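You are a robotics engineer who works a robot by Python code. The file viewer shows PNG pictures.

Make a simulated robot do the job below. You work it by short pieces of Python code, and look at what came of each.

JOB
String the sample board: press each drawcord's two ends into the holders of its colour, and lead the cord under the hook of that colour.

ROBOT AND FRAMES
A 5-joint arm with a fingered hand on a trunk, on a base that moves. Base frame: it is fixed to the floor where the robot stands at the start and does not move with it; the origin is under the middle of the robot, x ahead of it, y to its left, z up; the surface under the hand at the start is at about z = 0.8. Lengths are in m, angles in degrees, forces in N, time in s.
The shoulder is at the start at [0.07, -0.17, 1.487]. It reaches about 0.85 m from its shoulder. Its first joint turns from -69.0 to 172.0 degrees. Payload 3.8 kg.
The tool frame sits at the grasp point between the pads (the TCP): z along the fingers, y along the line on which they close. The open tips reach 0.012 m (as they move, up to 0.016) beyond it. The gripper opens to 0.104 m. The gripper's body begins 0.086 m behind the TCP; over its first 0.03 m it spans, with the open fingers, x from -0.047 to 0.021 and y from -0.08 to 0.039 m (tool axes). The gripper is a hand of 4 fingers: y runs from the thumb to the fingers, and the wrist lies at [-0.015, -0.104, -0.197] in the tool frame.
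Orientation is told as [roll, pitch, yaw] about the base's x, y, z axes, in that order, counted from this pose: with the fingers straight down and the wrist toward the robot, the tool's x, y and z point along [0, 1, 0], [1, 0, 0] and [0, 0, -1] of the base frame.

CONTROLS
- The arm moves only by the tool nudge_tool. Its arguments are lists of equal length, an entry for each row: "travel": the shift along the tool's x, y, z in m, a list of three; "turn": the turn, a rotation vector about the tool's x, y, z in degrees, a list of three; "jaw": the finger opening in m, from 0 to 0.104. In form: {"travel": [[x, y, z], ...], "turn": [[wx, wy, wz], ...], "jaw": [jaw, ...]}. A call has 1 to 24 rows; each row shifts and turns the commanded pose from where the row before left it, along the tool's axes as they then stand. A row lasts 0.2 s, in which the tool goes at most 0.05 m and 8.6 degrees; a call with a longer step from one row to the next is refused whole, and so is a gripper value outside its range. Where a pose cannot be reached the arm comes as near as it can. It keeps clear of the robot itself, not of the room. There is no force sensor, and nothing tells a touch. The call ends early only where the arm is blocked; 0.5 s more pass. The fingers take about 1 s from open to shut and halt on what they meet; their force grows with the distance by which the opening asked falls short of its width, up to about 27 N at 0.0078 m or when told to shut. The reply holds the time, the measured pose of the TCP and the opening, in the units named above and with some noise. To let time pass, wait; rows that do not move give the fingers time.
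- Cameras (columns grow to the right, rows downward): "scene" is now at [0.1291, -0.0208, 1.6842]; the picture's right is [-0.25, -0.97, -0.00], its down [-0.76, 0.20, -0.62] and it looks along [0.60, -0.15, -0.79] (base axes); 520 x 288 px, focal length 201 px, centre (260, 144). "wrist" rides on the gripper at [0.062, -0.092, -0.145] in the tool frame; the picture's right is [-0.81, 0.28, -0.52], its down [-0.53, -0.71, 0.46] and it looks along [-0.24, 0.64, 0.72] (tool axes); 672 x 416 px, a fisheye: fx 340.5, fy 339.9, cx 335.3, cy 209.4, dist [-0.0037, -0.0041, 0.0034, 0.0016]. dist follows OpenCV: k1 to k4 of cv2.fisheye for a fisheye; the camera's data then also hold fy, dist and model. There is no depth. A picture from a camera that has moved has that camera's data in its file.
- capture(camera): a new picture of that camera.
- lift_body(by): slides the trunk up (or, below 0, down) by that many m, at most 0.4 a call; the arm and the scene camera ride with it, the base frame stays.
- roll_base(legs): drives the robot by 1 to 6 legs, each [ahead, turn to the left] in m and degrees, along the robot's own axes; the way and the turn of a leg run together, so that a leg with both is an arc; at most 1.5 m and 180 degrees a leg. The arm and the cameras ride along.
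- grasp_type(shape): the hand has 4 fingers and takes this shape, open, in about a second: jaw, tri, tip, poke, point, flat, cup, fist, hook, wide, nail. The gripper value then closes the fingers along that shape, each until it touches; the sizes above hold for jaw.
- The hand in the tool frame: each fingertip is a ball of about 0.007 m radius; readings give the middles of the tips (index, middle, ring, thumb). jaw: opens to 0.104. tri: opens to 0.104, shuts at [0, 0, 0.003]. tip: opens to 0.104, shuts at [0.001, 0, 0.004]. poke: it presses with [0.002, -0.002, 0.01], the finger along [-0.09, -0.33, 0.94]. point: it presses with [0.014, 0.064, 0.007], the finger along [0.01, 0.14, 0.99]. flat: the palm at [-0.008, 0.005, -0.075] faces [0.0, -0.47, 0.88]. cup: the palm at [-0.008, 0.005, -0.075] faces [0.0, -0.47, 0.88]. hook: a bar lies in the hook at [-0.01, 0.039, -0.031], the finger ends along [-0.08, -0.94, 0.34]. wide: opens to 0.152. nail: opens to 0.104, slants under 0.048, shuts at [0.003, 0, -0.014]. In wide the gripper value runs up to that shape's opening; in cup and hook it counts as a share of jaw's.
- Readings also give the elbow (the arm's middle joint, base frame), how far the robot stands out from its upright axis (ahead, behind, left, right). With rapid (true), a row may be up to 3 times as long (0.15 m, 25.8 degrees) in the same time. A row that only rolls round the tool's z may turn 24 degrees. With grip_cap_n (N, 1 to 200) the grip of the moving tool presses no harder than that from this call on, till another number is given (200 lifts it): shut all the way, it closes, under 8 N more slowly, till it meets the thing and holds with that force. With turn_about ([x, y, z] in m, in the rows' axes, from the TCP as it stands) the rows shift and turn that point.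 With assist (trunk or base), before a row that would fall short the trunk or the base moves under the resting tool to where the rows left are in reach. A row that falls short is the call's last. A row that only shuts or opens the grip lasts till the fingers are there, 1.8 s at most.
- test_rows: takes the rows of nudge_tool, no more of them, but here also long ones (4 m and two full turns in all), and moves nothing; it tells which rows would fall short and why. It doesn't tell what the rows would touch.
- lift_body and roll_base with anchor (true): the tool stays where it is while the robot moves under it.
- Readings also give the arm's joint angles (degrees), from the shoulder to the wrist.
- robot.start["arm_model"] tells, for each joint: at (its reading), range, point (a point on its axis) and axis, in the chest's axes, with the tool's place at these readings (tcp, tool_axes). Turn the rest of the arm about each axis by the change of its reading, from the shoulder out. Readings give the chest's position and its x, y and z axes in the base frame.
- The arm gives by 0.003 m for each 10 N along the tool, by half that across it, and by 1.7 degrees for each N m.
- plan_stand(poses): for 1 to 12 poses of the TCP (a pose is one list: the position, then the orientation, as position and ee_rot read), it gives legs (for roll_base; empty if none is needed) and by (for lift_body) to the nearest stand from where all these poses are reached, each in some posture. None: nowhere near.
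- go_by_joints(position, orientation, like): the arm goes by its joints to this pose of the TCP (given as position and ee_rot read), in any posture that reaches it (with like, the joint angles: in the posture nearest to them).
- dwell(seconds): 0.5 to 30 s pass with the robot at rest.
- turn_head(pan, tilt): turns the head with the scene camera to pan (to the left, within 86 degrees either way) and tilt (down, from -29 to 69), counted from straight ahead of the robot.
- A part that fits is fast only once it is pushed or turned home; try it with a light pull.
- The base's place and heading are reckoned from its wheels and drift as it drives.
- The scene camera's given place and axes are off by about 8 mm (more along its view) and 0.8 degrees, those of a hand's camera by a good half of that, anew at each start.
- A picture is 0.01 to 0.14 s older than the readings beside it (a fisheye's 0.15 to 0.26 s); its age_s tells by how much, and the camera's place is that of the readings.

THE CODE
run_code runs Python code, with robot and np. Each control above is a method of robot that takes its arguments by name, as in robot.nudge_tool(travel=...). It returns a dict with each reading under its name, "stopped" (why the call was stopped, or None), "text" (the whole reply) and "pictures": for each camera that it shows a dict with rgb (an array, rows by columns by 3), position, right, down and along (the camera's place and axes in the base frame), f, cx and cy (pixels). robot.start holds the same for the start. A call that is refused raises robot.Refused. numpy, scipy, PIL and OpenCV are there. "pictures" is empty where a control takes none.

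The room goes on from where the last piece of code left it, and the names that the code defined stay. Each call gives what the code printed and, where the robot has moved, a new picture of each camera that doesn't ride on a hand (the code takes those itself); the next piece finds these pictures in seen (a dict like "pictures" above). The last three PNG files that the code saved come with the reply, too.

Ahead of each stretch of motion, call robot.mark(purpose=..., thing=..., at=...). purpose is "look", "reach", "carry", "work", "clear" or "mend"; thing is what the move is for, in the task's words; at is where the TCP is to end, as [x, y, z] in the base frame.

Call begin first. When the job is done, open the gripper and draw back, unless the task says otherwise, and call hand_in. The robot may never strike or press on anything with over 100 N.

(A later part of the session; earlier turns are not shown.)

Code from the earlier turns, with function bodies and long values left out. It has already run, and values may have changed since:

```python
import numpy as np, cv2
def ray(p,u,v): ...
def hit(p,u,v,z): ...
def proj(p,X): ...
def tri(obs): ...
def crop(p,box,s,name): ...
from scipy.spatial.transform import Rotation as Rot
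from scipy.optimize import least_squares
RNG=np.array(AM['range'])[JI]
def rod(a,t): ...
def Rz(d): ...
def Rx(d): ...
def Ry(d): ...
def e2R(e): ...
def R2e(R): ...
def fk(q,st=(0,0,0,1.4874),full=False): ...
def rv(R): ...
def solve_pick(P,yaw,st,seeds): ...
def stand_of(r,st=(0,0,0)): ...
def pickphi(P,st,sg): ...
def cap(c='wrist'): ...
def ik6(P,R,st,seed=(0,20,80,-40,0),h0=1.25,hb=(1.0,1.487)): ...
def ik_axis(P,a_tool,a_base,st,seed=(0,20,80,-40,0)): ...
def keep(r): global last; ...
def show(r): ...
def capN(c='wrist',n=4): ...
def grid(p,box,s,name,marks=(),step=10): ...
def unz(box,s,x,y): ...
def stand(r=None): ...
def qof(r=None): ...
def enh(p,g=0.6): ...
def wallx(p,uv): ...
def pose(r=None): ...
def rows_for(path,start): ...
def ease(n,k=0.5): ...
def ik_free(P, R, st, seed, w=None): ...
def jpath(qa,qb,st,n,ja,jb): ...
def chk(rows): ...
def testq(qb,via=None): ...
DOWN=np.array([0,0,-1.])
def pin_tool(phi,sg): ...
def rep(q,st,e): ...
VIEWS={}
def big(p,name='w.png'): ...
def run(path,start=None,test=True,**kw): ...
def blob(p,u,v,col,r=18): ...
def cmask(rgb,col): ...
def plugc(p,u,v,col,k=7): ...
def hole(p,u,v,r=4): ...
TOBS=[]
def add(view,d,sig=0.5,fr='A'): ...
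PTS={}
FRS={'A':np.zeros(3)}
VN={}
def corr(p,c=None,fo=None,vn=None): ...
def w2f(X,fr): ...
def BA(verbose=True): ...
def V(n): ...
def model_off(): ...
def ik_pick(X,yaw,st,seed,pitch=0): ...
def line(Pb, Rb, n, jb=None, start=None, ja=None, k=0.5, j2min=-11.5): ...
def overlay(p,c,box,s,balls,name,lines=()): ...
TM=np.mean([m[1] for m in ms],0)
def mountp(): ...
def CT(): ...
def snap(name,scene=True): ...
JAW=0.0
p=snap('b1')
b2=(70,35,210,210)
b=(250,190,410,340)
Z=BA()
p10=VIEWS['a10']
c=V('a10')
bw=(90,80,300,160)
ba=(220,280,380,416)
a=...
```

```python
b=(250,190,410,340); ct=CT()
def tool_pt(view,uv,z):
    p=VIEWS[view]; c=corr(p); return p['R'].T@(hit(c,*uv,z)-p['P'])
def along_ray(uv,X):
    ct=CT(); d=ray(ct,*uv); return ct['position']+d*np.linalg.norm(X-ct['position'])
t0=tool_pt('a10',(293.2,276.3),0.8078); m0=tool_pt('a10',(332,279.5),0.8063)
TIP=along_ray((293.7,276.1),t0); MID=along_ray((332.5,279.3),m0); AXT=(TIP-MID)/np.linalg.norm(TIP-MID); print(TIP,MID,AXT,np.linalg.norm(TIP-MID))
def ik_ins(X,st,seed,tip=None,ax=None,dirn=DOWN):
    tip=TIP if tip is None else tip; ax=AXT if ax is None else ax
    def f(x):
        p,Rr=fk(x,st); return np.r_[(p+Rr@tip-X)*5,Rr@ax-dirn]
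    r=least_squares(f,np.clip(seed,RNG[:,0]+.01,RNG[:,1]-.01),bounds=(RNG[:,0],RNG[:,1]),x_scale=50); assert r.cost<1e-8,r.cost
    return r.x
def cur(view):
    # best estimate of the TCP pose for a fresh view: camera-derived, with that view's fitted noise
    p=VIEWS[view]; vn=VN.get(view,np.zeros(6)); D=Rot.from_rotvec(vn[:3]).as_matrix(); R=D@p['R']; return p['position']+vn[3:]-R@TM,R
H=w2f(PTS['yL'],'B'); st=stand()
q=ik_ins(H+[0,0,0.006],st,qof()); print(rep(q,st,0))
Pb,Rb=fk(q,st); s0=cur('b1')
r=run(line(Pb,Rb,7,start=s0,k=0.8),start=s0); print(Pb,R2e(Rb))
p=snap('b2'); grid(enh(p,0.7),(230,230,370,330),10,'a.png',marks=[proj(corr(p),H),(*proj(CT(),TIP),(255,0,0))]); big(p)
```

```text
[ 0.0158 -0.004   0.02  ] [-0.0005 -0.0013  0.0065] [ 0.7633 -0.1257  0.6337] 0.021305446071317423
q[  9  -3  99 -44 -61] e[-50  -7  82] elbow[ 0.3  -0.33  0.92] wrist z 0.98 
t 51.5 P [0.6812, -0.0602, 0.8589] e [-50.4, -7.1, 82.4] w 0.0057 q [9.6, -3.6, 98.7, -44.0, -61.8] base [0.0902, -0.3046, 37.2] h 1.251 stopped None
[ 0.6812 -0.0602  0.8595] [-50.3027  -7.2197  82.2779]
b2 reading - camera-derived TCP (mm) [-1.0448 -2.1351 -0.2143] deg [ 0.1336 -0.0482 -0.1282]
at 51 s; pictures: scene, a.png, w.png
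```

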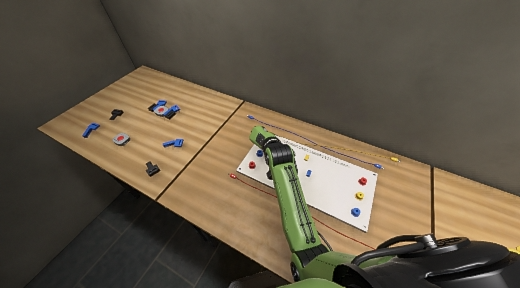

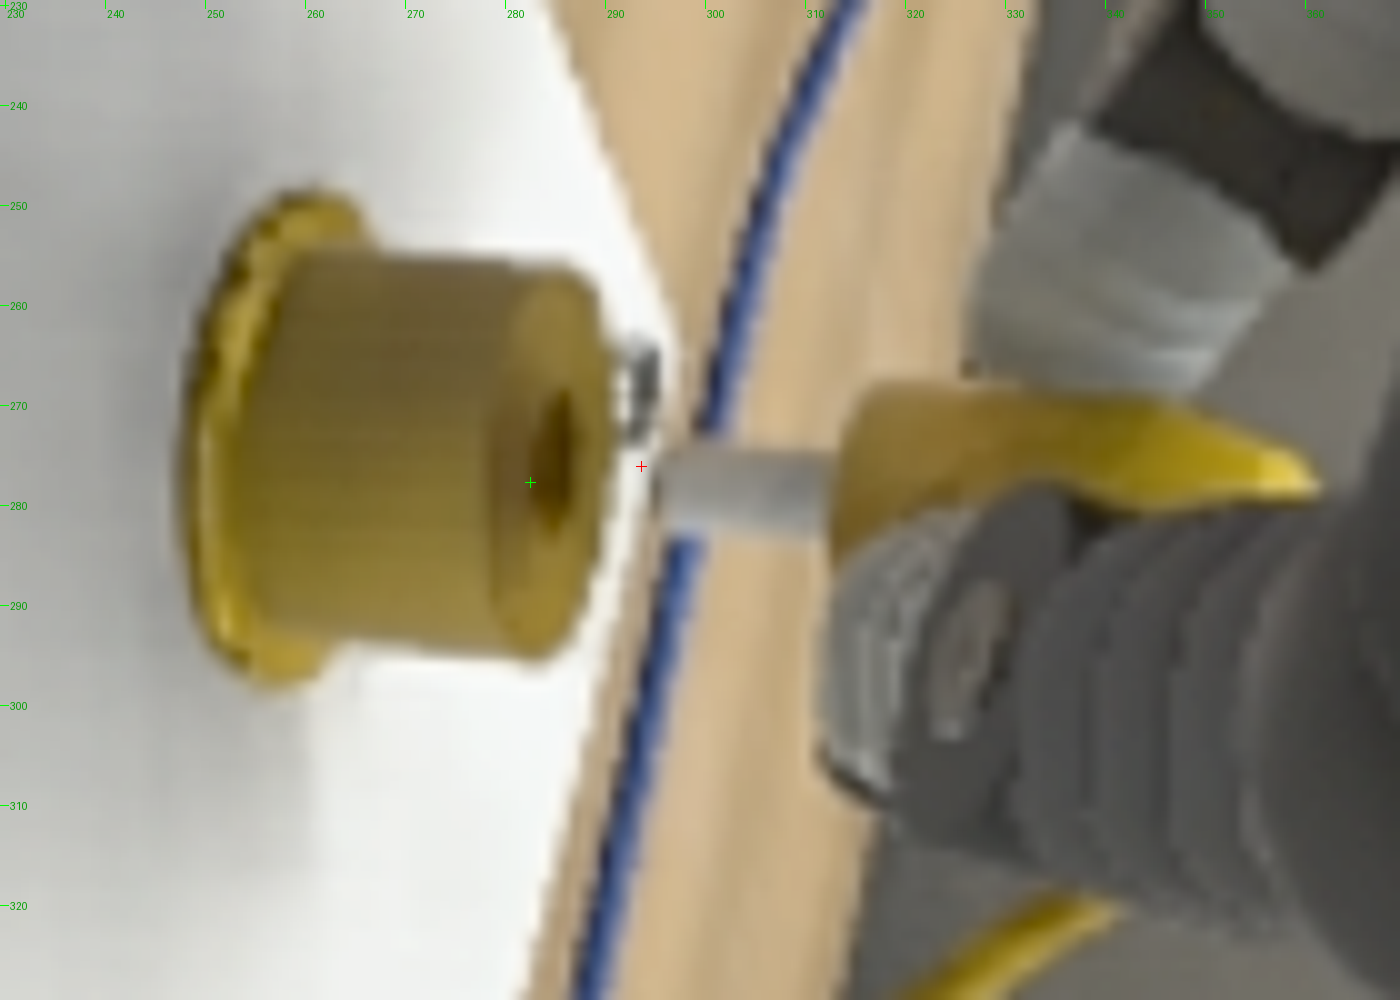

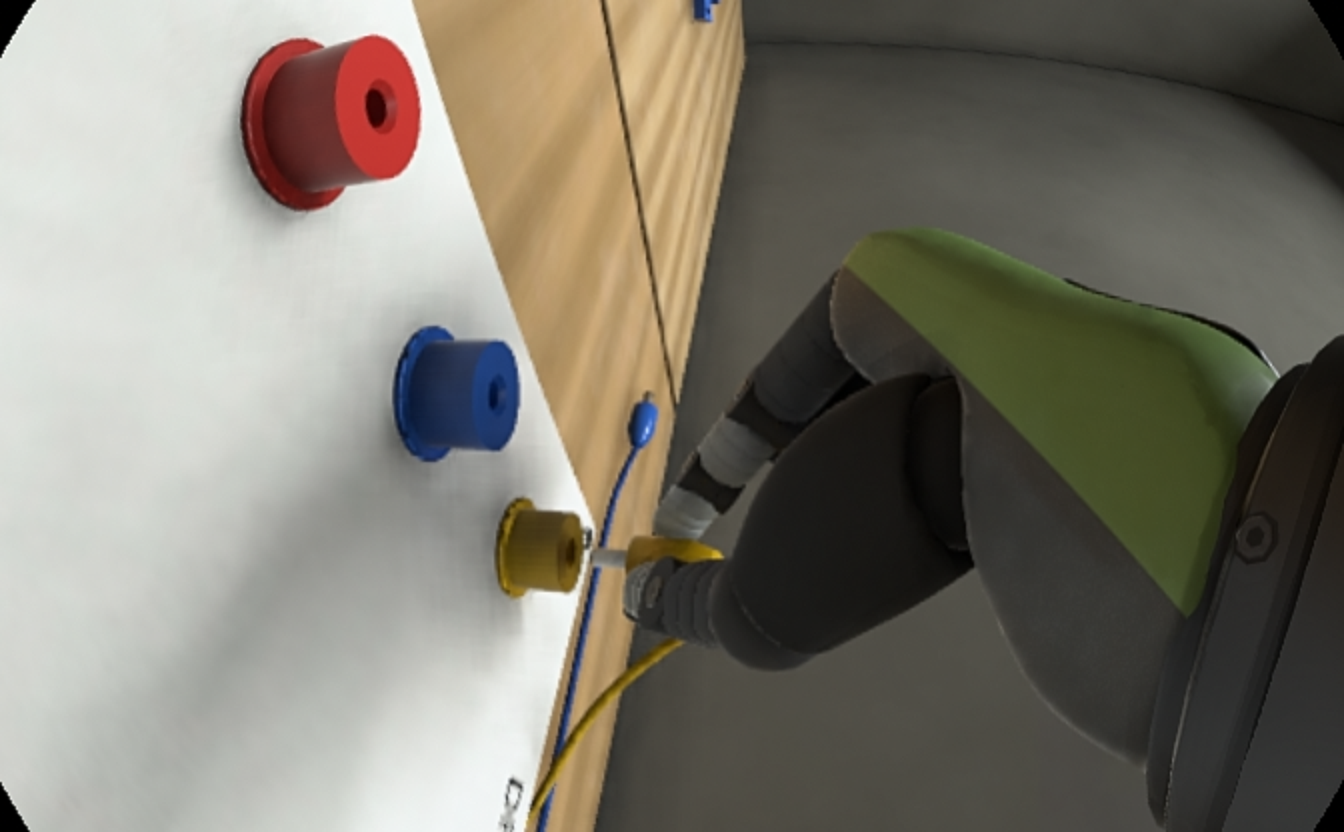

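```python
grid(enh(p,0.6),(160,10,290,240),5,'b.png')
def topcenter(p,X,r0=0.0100,r1=0.00375):
    pass
add('b2',dict(yL=(284.8,275.6),bL=(248.6,197.2),rL=(190.3,52.6),pbL=(321.2,211.3)),0.4,'B')
Z=BA(False)
print(np.degrees(VN['b2'][:3]),VN['b2'][3:]*1e3)
c=V('b2'); H=w2f(PTS['yL'],'B')
def circ(X,r,n=40): return [X+r*np.array([np.cos(t),np.sin(t),0]) for t in np.linspace(0,2*np.pi,n)]
L=[]
for k in('yL','bL','rL'):
    X=w2f(PTS[k],'B'); L+=[(circ(X,0.01),(0,255,0)),(circ(X,0.00375),(0,255,0)),(circ(X-[0,0,0.0145],0.0125),(0,255,255))]
overlay(p,c,(110,5,310,310),4,[],'a.png',L)
t0=tool_pt('a10',(293.2,276.3),Z['zp']+0.0015); m0=tool_pt('a10',(332,279.5),Z['zp'])
TIP=along_ray((295,278.0),t0); P,R=cur('b2'); print(TIP,(P+R@TIP-H)*1e3)
```

```text
cost 47.2 n 96 w rot deg [-0.5474  0.0328 -0.2964] t mm [-1.2512 -0.8561  7.8765] sd [0.1229 0.1304 0.1267] [0.5509 0.5496 1.3371]
s [ 0.8208 -0.1051 -0.1585] [ -4.4687   4.7528 -10.3273] Z {'zp': np.float64(0.8067), 'zb': np.float64(0.8132), 'zs': np.float64(0.8296), 'zh': np.float64(0.8319), 'zw': np.float64(0.8143)} [0.0009 0.0009 0.0009 0.0015 0.0009] F {'B': array([-0.0009, -0.0001,  0.0023]), 'A': array([0., 0., 0.])}
  big a6 pyL [-0.8817 -0.363 ]
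[-0.0052 -0.0216 -0.0404] [-0.3287 -0.5585 -0.1478]
[ 0.0149 -0.005   0.0195] [2.4892 0.4044 5.0469]
at 51 s; pictures: b.png, a.png
```

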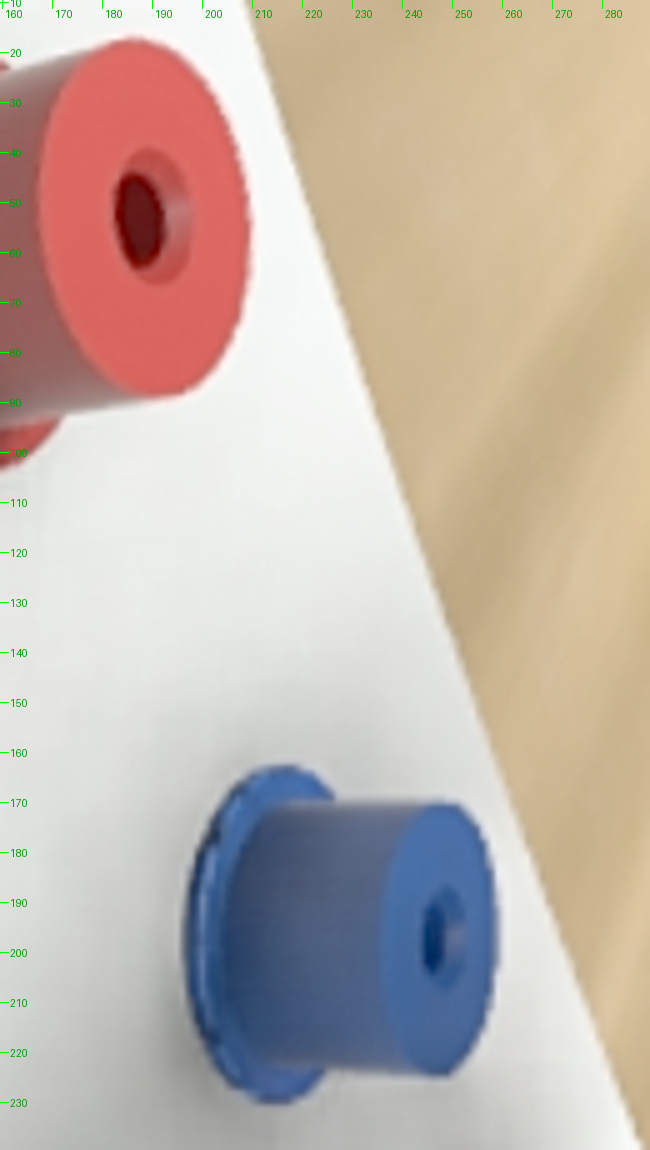

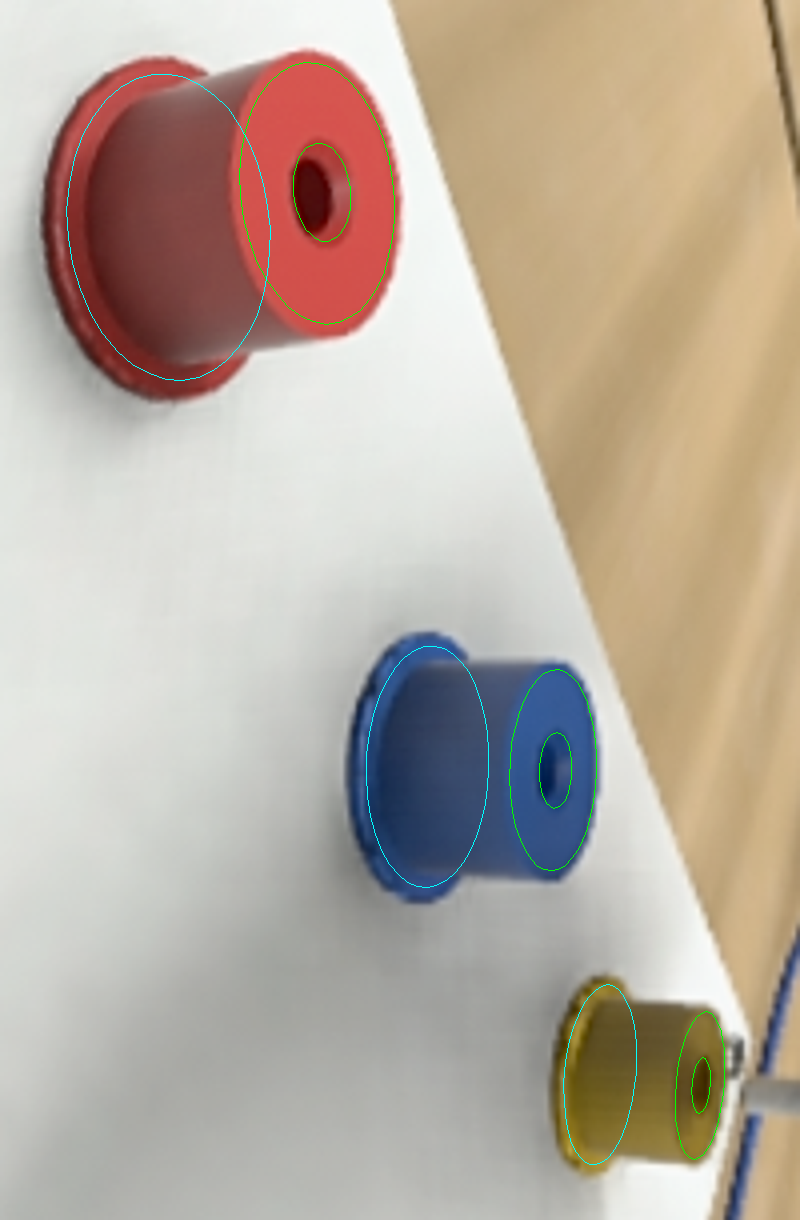

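```python
robot.mark(purpose='work',thing='yellow drawcord, left end: press into its holder',at=[0.679,-0.061,0.843])
def goto_tip(view,targets,**kw):
    st=stand(); s0=cur(view); q=qof(); path=[]
    for X in targets:
        q=ik_ins(X,st,q); path.append((*fk(q,st),JAW))
    return run(path,start=s0,test=False,**kw)
r=goto_tip('b2',[H+[0,0,z] for z in (0.004,0.003,0.001,-0.001,-0.003,-0.004)]); print(r['fingertips'],r['chest axes'][2])
p=snap('b3'); grid(enh(p,0.7),(230,230,370,330),10,'a.png',marks=[proj(corr(p),H),(*proj(CT(),TIP),(255,0,0))])
print((p['P']+p['R']@TIP-H)*1e3)
```

```text
t 53.1 P [0.6792, -0.0601, 0.8532] e [-50.5, -7.6, 82.4] w 0.0061 q [8.9, -3.6, 98.1, -42.2, -61.5] base [0.0901, -0.3046, 37.2] h 1.2513 stopped None
[[0.0002, 0.0098, 0.0039], [-0.0075, -0.0026, -0.0589], [-0.0251, -0.004, -0.0658], [0.001, -0.013, 0.0034]] [-0.0008, -0.0004, 1.0]
b3 reading - camera-derived TCP (mm) [-0.8599 -0.4174 -0.493 ] deg [-0.0263 -0.03    0.1674]
[ 0.6229 -0.2858 -0.2961]
at 53 s; pictures: scene, a.png
```

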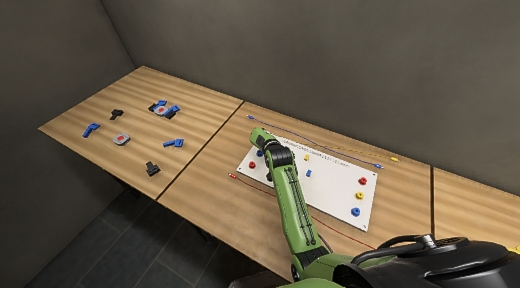

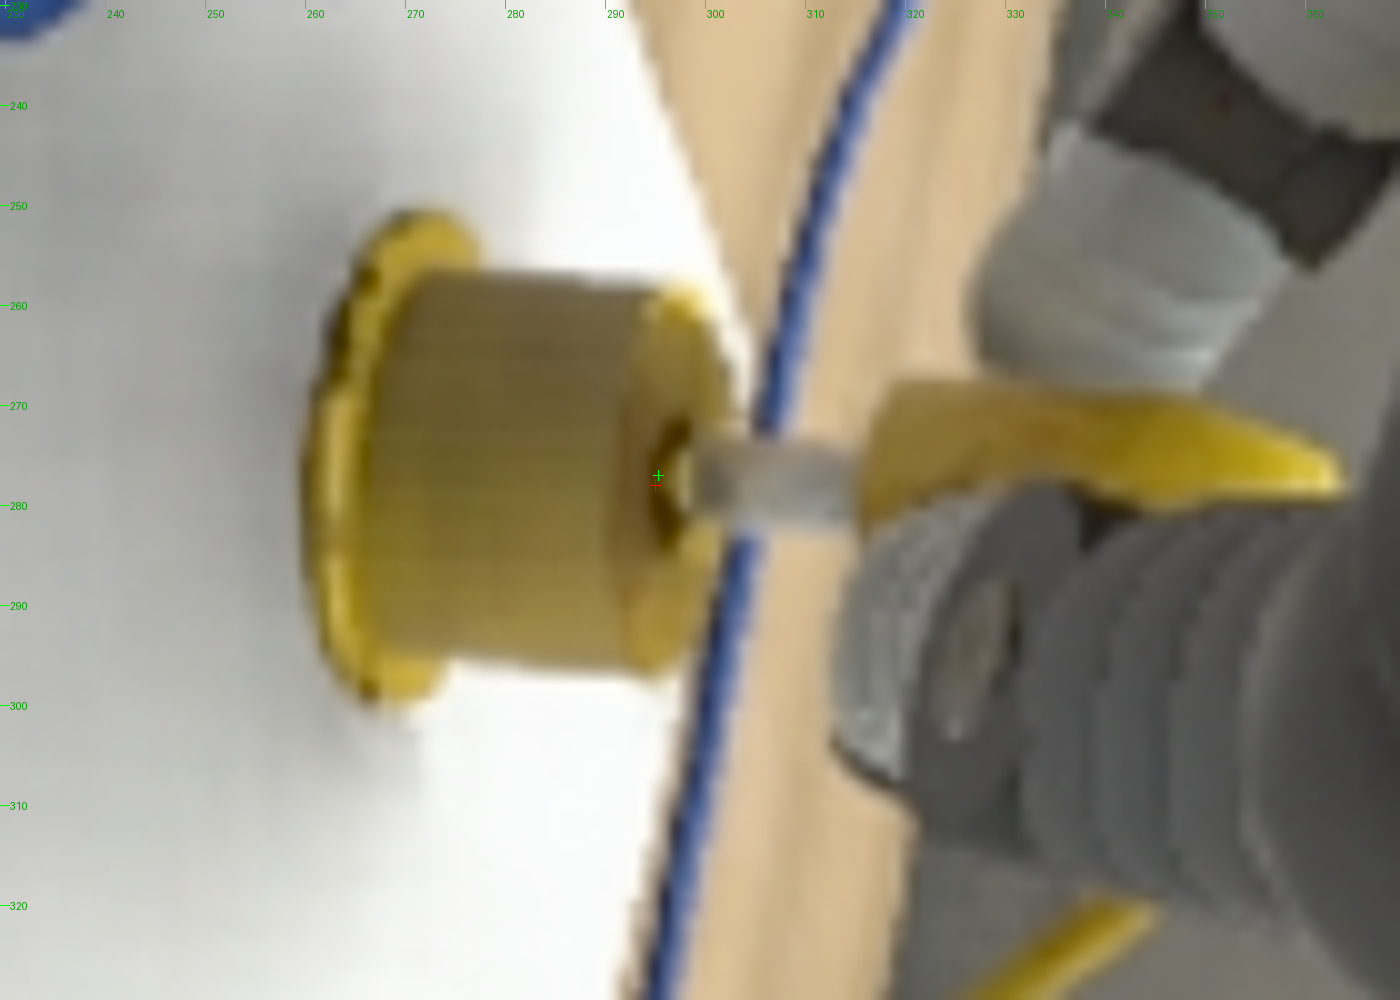

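```python
CMD=fk(ik_ins(H+[0,0,-0.004],stand(),qof()),stand())
def run(path,start=None,test=True,**kw):
    global CMD
    rows=rows_for(path,start or pose()); c=chk(rows)
    assert c[0]<0.0499 and c[1]<8.55, c
    if test:
        t=robot.test_rows(**rows)['text']
        if not t.startswith('every'): raise RuntimeError(t)
    r=keep(robot.nudge_tool(**rows,**kw)); CMD=path[-1][:2]; show(r); return r
def goto_tip(s0,targets,**kw):
    st=stand(); q=qof(); path=[]
    for X in targets:
        q=ik_ins(X,st,q); path.append((*fk(q,st),JAW))
    return run(path,start=s0,test=False,**kw)
los=ray(CT(),295,278)
TIPo,AXo=TIP.copy(),AXT.copy()
TIP=TIP+0.003*los; MID=along_ray((333.5,280.2),m0)+0.001*los; AXT=(TIP-MID)/np.linalg.norm(TIP-MID); print(TIP,AXT,np.degrees(np.arccos(AXT@AXo)))
# first straight up off the rim, then over and down
st=stand(); up=(CMD[0]+[0,0,0.005],CMD[1],0.0); q=qof(); path=[up]
for z in (0.001,0.001,-0.001,-0.003,-0.004):
    q=ik_ins(H+[0,0,z],st,q); path.append((*fk(q,st),0.0))
r=run(path,start=CMD,test=False); print(r['fingertips'],r['chest axes'][2])
p=snap('b4'); grid(enh(p,0.7),(230,230,370,330),10,'a.png',marks=[proj(corr(p),H),(*proj(CT(),TIP),(255,0,0))])
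print((p['P']+p['R']@TIP-H)*1e3)
```

```text
[ 0.0142 -0.0037  0.0221] [ 0.703  -0.0989  0.7043] 5.54271069466358
t 54.8 P [0.6796, -0.0601, 0.8512] e [-44.9, -6.1, 80.2] w 0.0 q [11.2, -3.2, 98.2, -49.4, -57.7] base [0.0902, -0.3046, 37.2] h 1.2514 stopped None
[[0.0013, 0.0028, 0.0033], [-0.0091, -0.0034, -0.0531], [-0.0249, -0.0071, -0.0616], [-0.0019, -0.0041, 0.0025]] [0.0001, 0.0, 1.0]
b4 reading - camera-derived TCP (mm) [ 0.6709 -0.4703 -0.1428] deg [ 0.0823  0.0228 -0.0169]
[-0.4328  0.3927 -4.1482]
at 55 s; pictures: scene, a.png
```

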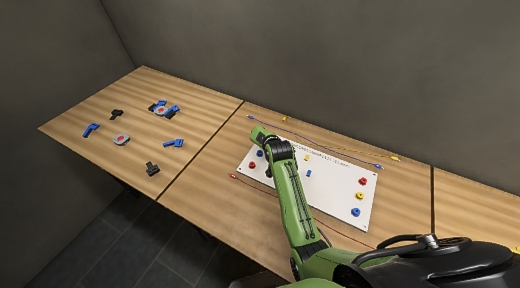

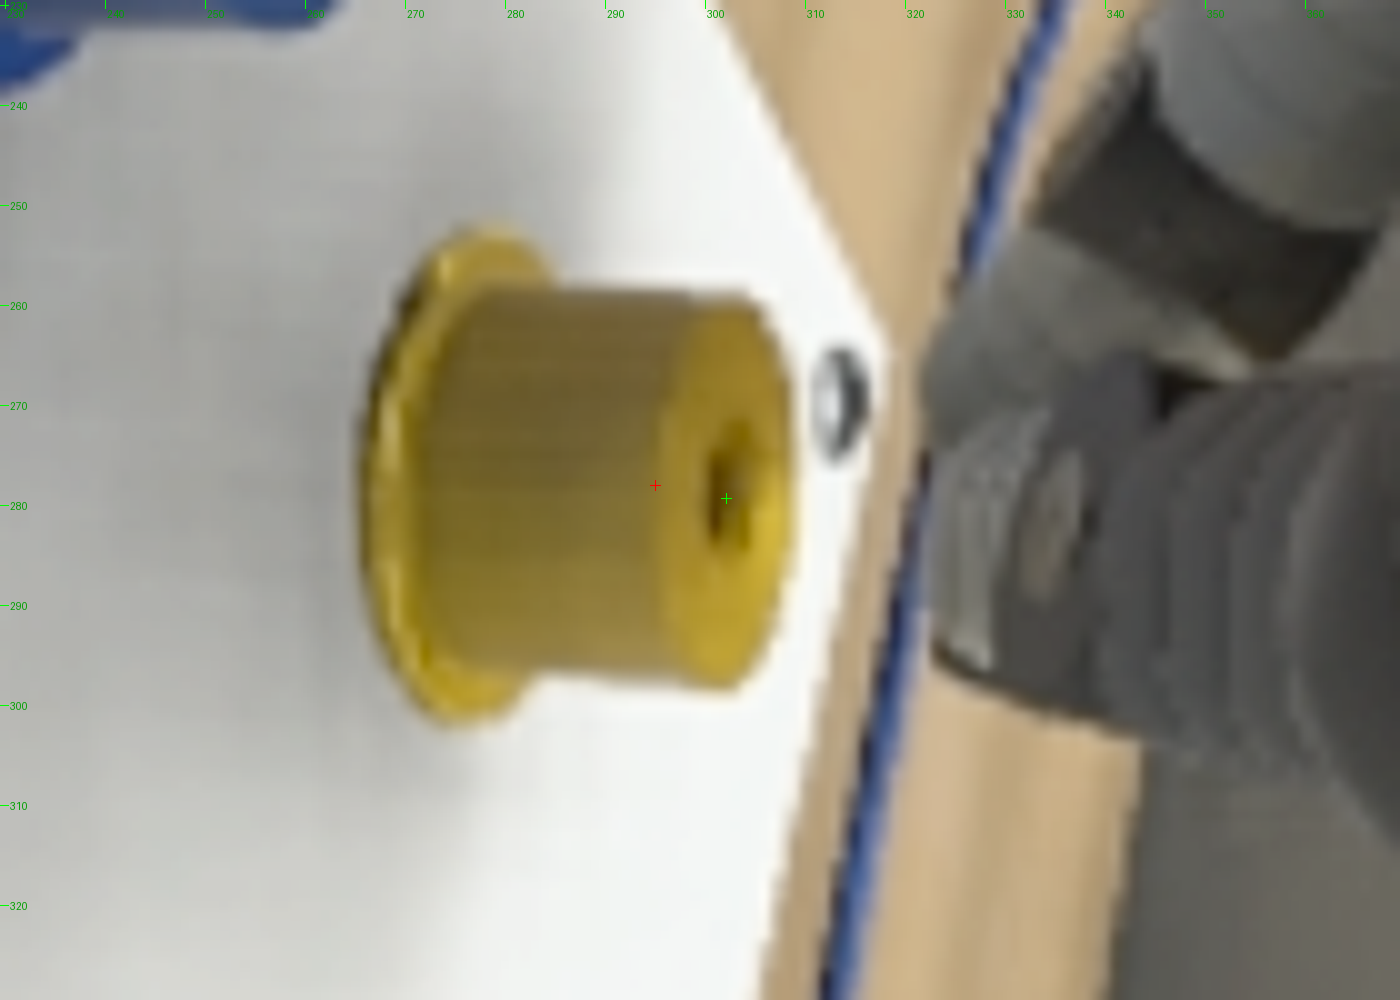

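```python
s=VIEWS['b4s']; grid(s,(240,95,410,190),9,'s.png'); big(enh(p,0.7))
c=corr(s); print(hit(c,287,119,0.8065))
```

```text
[ 0.8587 -0.0947  0.8065]
at 55 s; pictures: s.png, w.png
```

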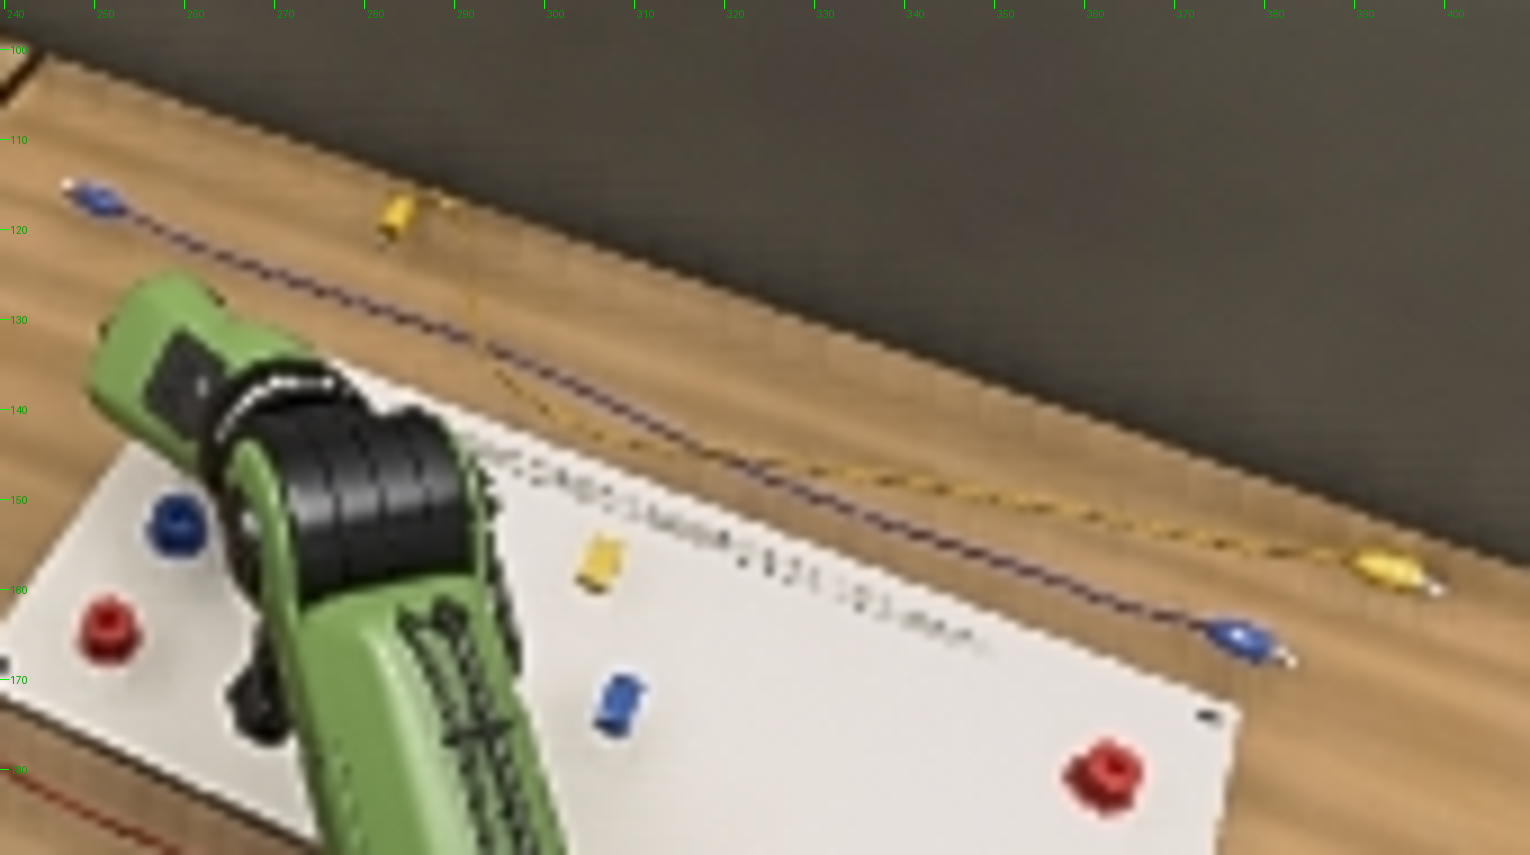

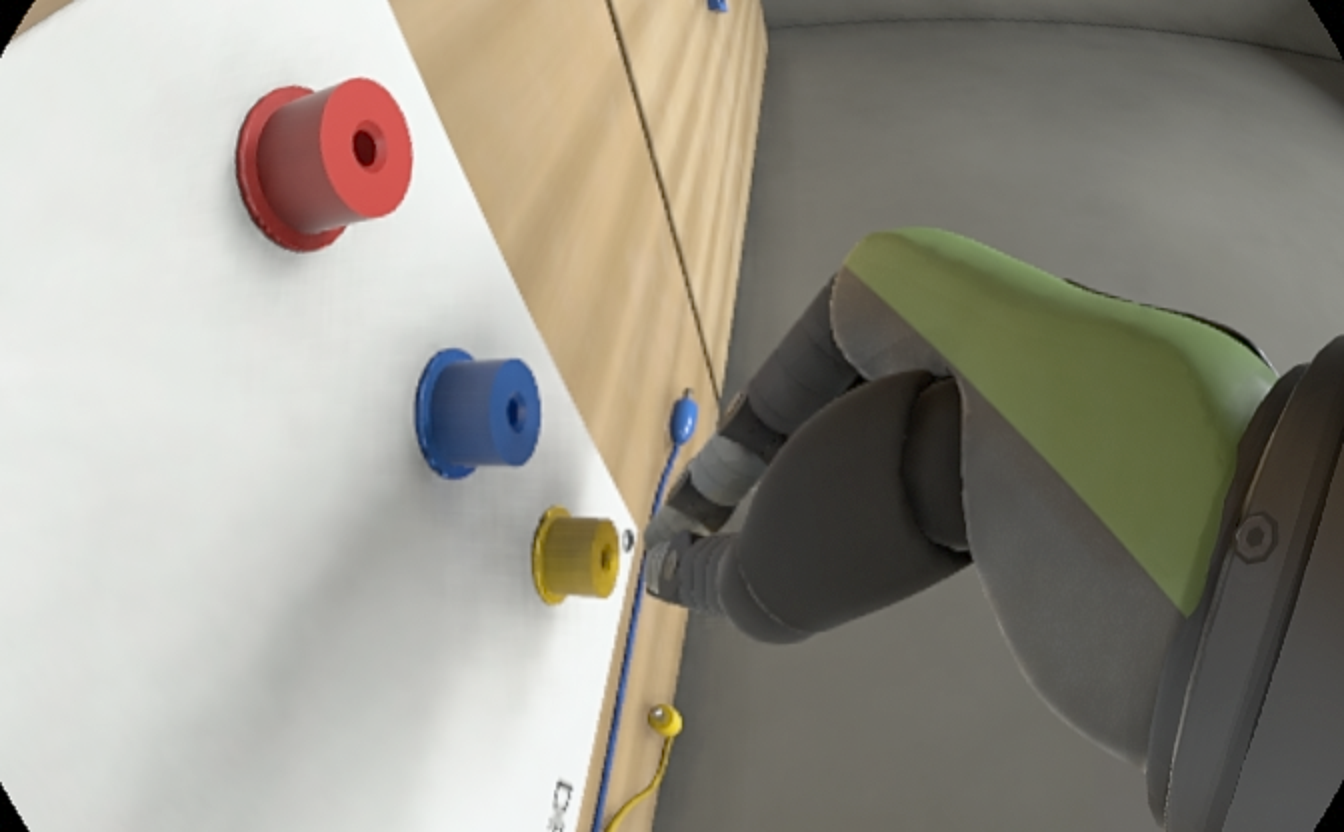

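```python
b=(240,95,410,190); c=corr(s,None,FRS['B'])
for nm,uv in dict(plugL=(398,215),tipL=(380,250),bend=(445,202),k1=(470,260),k2=(490,365),k3=(620,442),k4=(900,483),rearR=(1355,560),plugR=(1390,570),tipR=(1443,591),b1=(300,288),b2=(700,447),b3=(1000,565),pbR=(1240,638)).items(): print(nm,hit(c,*unz(b,9,*uv),0.8065 if nm[0] in 'ptr' else 0.802))
print(hit(corr(p,None,FRS['B']),332,360,0.8065))
x0,y0,hd,_=stand()
def try_pick(X,yaw,st,pitch=0,seed=(20,20,60,-50,20)):
    try:
        q=ik_pick(np.array(X),yaw,st,seed,pitch); return rep(q,st,0)
    except AssertionError: return 'no'
for hd_ in (37.2,45):
  for h in (1.15,1.2,1.25,1.3):
    st=(x0,y0,hd_,h)
    print(hd_,h,'yR',try_pick([0.822,-0.535,0.807],2,st),'| yL',try_pick([0.82,-0.15,0.807],-30,st),'| bR',try_pick([0.754,-0.489,0.807],-5,st))
```

```text
plugL [ 0.8553 -0.079   0.8065]
tipL [ 0.8277 -0.0788  0.8065]
bend [ 0.8787 -0.0972  0.802 ]
k1 [ 0.8432 -0.1218  0.802 ]
k2 [ 0.7792 -0.1519  0.802 ]
k3 [ 0.7571 -0.2214  0.802 ]
k4 [ 0.7836 -0.3449  0.802 ]
rearR [ 0.8142 -0.5344  0.8065]
plugR [ 0.8145 -0.5485  0.8065]
tipR [ 0.8115 -0.5696  0.8065]
b1 [ 0.7913 -0.0498  0.802 ]
b2 [ 0.7687 -0.2563  0.802 ]
b3 [ 0.7544 -0.3928  0.802 ]
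pbR [ 0.7515 -0.4903  0.8065]
[ 0.8538 -0.0795  0.8065]
37.2 1.15 yR q[ 13  50  85 -82  17] e[-40   0   2] elbow[ 0.46 -0.56  0.94] wrist z 0.97  | yL no | bR q[  8  48 100 -98  28] e[-35   0  -5] elbow[ 0.45 -0.56  0.93] wrist z 0.98 
37.2 1.2 yR q[ 11  48  79 -74  20] e[-36   0   2] elbow[ 0.46 -0.55  0.98] wrist z 0.98  | yL no | bR q[  4  46  96 -89  32] e[-31   0  -5] elbow[ 0.43 -0.56  0.97] wrist z 0.99 
37.2 1.25 yR q[ 11  45  72 -65  22] e[-33   0   2] elbow[ 0.45 -0.54  1.02] wrist z 0.98  | yL no | bR q[  2  43  90 -80  36] e[-27   0  -5] elbow[ 0.42 -0.56  1.  ] wrist z 0.99 
37.2 1.3 yR q[ 12  42  62 -55  24] e[-29   0   2] elbow[ 0.45 -0.53  1.06] wrist z 0.99  | yL no | bR q[  1  41  83 -70  39] e[-23   0  -5] elbow[ 0.41 -0.55  1.04] wrist z 1.00 
45 1.15 yR q[ -1  59  86 -84  26] e[-50   0   2] elbow[ 0.48 -0.56  0.98] wrist z 0.95  | yL no | bR q[  -3   56  100 -101   34] e[-46   0  -5] elbow[ 0.47 -0.56  0.96] wrist z 0.96 
45 1.2 yR q[ -1  56  80 -76  30] e[-45   0   2] elbow[ 0.47 -0.55  1.01] wrist z 0.96  | yL no | bR q[ -5  53  95 -93  39] e[-41   0  -5] elbow[ 0.46 -0.56  1.  ] wrist z 0.97 
45 1.25 yR q[ -1  52  73 -68  32] e[-40   0   2] elbow[ 0.47 -0.54  1.04] wrist z 0.97  | yL no | bR q[ -7  50  90 -84  43] e[-36   0  -5] elbow[ 0.44 -0.55  1.03] wrist z 0.98 
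45 1.3 yR q[  1  48  64 -57  33] e[-35   0   2] elbow[ 0.46 -0.53  1.08] wrist z 0.98  | yL no | bR q[ -7  47  83 -74  47] e[-31   0  -5] elbow[ 0.43 -0.55  1.07] wrist z 0.99
at 55 s; pictures: none, as the robot has not moved
```

```python
for X in ([0.82,-0.13,0.807],[0.78,-0.15,0.807],[0.72,-0.2,0.82]):
  for hd_ in (37.2,):
    for h in (1.15,1.25):
      for yaw in (-5,-15,-22,-30,-40,-55):
        st=(x0,y0,hd_,h)
        res=set()
        for seed in [(20,20,60,-50,20),(20,10,60,-50,80),(-10,40,60,0,110)]: res.add(try_pick(X,yaw,st,seed=seed))
        print(X[:2],h,yaw,[r_ for r_ in res if r_!='no'])
```

```text
[0.82, -0.13] 1.15 -5 ['q[ 38  15  75 -76  42] e[14  0 -5] elbow[ 0.48 -0.33  0.91] wrist z 1.00 ']
[0.82, -0.13] 1.15 -15 ['q[ 34  16  80 -73  57] e[ 25   0 -15] elbow[ 0.47 -0.34  0.89] wrist z 0.98 ']
[0.82, -0.13] 1.15 -22 ['q[ 15  19  72  -1 106] e[ 85   0 -22] elbow[ 0.4  -0.42  0.85] wrist z 0.81 ', 'q[ 28  17  85 -65  71] e[ 37   0 -22] elbow[ 0.45 -0.37  0.88] wrist z 0.96 ']
[0.82, -0.13] 1.15 -30 []
[0.82, -0.13] 1.15 -40 []
[0.82, -0.13] 1.15 -55 []
[0.82, -0.13] 1.25 -5 ['q[ 34  14  62 -58  44] e[17  0 -5] elbow[ 0.46 -0.33  0.99] wrist z 1.00 ']
[0.82, -0.13] 1.25 -15 ['q[ 29  14  67 -52  60] e[ 29   0 -15] elbow[ 0.44 -0.35  0.98] wrist z 0.98 ']
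[0.82, -0.13] 1.25 -22 ['q[ 22  15  69 -37  77] e[ 45   0 -22] elbow[ 0.42 -0.38  0.96] wrist z 0.94 ']
[0.82, -0.13] 1.25 -30 []
[0.82, -0.13] 1.25 -40 []
[0.82, -0.13] 1.25 -55 []
[0.78, -0.15] 1.15 -5 ['q[ 31  16  88 -83  43] e[13  0 -5] elbow[ 0.46 -0.35  0.89] wrist z 1.00 ']
[0.78, -0.15] 1.15 -15 ['q[ 13  19  61  29 118] e[105   0 -15] elbow[ 0.39 -0.42  0.84] wrist z 0.74 ', 'q[ 27  17  92 -79  58] e[ 24   0 -15] elbow[ 0.44 -0.37  0.87] wrist z 0.99 ']
[0.78, -0.15] 1.15 -22 ['q[ 21  18  96 -71  72] e[ 36   0 -22] elbow[ 0.42 -0.39  0.86] wrist z 0.96 ', 'q[  6  22  89 -18 104] e[ 76   0 -22] elbow[ 0.37 -0.46  0.84] wrist z 0.84 ']
[0.78, -0.15] 1.15 -30 []
[0.78, -0.15] 1.15 -40 []
[0.78, -0.15] 1.15 -55 []
[0.78, -0.15] 1.25 -5 ['q[ 25  14  76 -64  46] e[16  0 -5] elbow[ 0.43 -0.36  0.97] wrist z 1.00 ']
[0.78, -0.15] 1.25 -15 ['q[ 20  15  80 -58  62] e[ 28   0 -15] elbow[ 0.41 -0.38  0.95] wrist z 0.98 ']
[0.78, -0.15] 1.25 -22 ['q[ 12  17  81 -37  82] e[ 49   0 -22] elbow[ 0.38 -0.42  0.94] wrist z 0.93 ', 'q[ 9 17 72 -9 95] e[ 69   0 -22] elbow[ 0.37 -0.43  0.93] wrist z 0.87 ']
[0.78, -0.15] 1.25 -30 []
[0.78, -0.15] 1.25 -40 []
[0.78, -0.15] 1.25 -55 []
[0.72, -0.2] 1.15 -5 ['q[  4  22  63  46 131] e[117   0  -5] elbow[ 0.37 -0.47  0.84] wrist z 0.71 ', 'q[ 22  19 107 -96  43] e[ 8  0 -5] elbow[ 0.43 -0.39  0.86] wrist z 1.02 ']
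[0.72, -0.2] 1.15 -15 ['q[ 19  20 110 -93  58] e[ 17   0 -15] elbow[ 0.42 -0.41  0.86] wrist z 1.01 ', 'q[ -8  32 100  -9 117] e[ 81   0 -15] elbow[ 0.35 -0.55  0.86] wrist z 0.84 ']
[0.72, -0.2] 1.15 -22 ['q[ -6  31 111 -37 107] e[ 65   0 -22] elbow[ 0.35 -0.54  0.86] wrist z 0.89 ', 'q[ 14  21 113 -88  71] e[ 27   0 -22] elbow[ 0.41 -0.43  0.85] wrist z 0.99 ']
[0.72, -0.2] 1.15 -30 []
[0.72, -0.2] 1.15 -40 []
[0.72, -0.2] 1.15 -55 []
[0.72, -0.2] 1.25 -5 ['q[ 14  18  97 -76  47] e[12  0 -5] elbow[ 0.39 -0.41  0.94] wrist z 1.01 ']
[0.72, -0.2] 1.25 -15 ['q[  9  19 100 -70  64] e[ 23   0 -15] elbow[ 0.38 -0.44  0.94] wrist z 1.00 ', 'q[  0  21  66  26 112] e[ 92   0 -15] elbow[ 0.34 -0.48  0.93] wrist z 0.80 ']
[0.72, -0.2] 1.25 -22 []
[0.72, -0.2] 1.25 -30 []
[0.72, -0.2] 1.25 -40 []
[0.72, -0.2] 1.25 -55 []
at 55 s; pictures: none, as the robot has not moved
```

```python
x0,y0,hd,h=stand(); stl=(x0,y0,hd,h-0.08); st=stand()
qP=ik_pick(np.array([0.795,-0.535,0.842]),2,stl,(12,48,85,-82,17),-3); print(rep(qP,stl,0))
P,R=pose(); qU=ik_free(P+[-0.005,-0.01,0.055],R,st,qof())
def spline_q(qs,n,st,ja,jb,k=0.5,jn=None):
    from scipy.interpolate import make_interp_spline
    qs=np.array(qs); ps=[fk(q,st) for q in qs]
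    d=np.r_[0,np.cumsum([max(np.linalg.norm(b[0]-a[0])/0.05,np.degrees(np.linalg.norm(rv(b[1]@a[1].T)))/8.6)**0.8 for a,b in zip(ps,ps[1:])])]
    sp_=make_interp_spline(d/d[-1],qs,k=min(2,len(qs)-1)); jn=jn or n
    return [(*fk(sp_(s_),st),ja+(jb-ja)*min(1,(i+1)/jn)) for i,s_ in enumerate(ease(n,k))]
path=spline_q([qof(),qU,qP],20,st,0.0,0.026,k=0.3,jn=8)
for a in path[::2]: print(a[0],R2e(a[1]),(a[0]+a[1]@TM)[2])
print(chk(rows_for(path,fk(qof(),st))))
robot.mark(purpose='reach',thing='yellow drawcord, right end',at=[0.815,-0.546,0.811])
r=run(path,start=fk(qof(),st)); JAW=0.026
p=snap('c0')
r=keep(robot.lift_body(by=-0.08)); show(r)
p=snap('c1'); big(VIEWS['c0'],'a.png'); big(p)
```

```text
q[  5  54  95 -86  24] e[-42  -3   2] elbow[ 0.45 -0.59  0.97] wrist z 1.00 
[ 0.6779 -0.0604  0.8689] [-45.1498  -6.1719  80.399 ] 0.9167128095710507
[ 0.6753 -0.0666  0.899 ] [-45.1485  -6.1164  80.2577] 0.9469331516493497
[ 0.6734 -0.0822  0.9203] [-44.2106  -5.5124  78.8894] 0.9717061435271311
[ 0.6743 -0.1075  0.9295] [-42.2029  -4.1711  75.7731] 0.9881963550295525
[ 0.68   -0.1433  0.9264] [-39.4064  -1.9689  70.4028] 0.9957119024164868
[ 0.6917 -0.1912  0.9143] [-36.6165   0.9938  62.3471] 0.9952268947913191
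[ 0.7097 -0.2524  0.8995] [-34.9898   4.0947  51.3762] 0.989023930620829
[ 0.7329 -0.3265  0.8896] [-35.4466   5.9809  37.7505] 0.9809033927677049
[ 0.7586 -0.4096  0.8921] [-37.7878   4.9868  22.6819] 0.9763536338270077
[ 0.7836 -0.4935  0.9106] [-40.5283   0.3753   8.2948] 0.9809783359386608
(np.float64(0.04497995638015226), np.float64(7.690059597290307))
t 59.4 P [0.7958, -0.5336, 0.9258] e [-41.7, -3.0, 1.8] w 0.0242 q [5.1, 53.9, 95.2, -86.0, 23.8] base [0.0902, -0.3046, 37.2] h 1.2514 stopped None
c0 reading - camera-derived TCP (mm) [-0.1174 -0.1083 -0.6188] deg [ 0.0247 -0.1081 -0.2163]
t 60.9 P [0.7956, -0.534, 0.8469] e [-41.6, -3.0, 2.1] w 0.0242 q [5.2, 53.9, 95.1, -85.9, 23.6] base [0.0902, -0.3046, 37.2] h 1.172 stopped None
c1 reading - camera-derived TCP (mm) [ 1.0003 -0.4764  0.0381] deg [ 0.1635 -0.1336  0.0831]
at 61 s; pictures: scene, a.png, w.png
```

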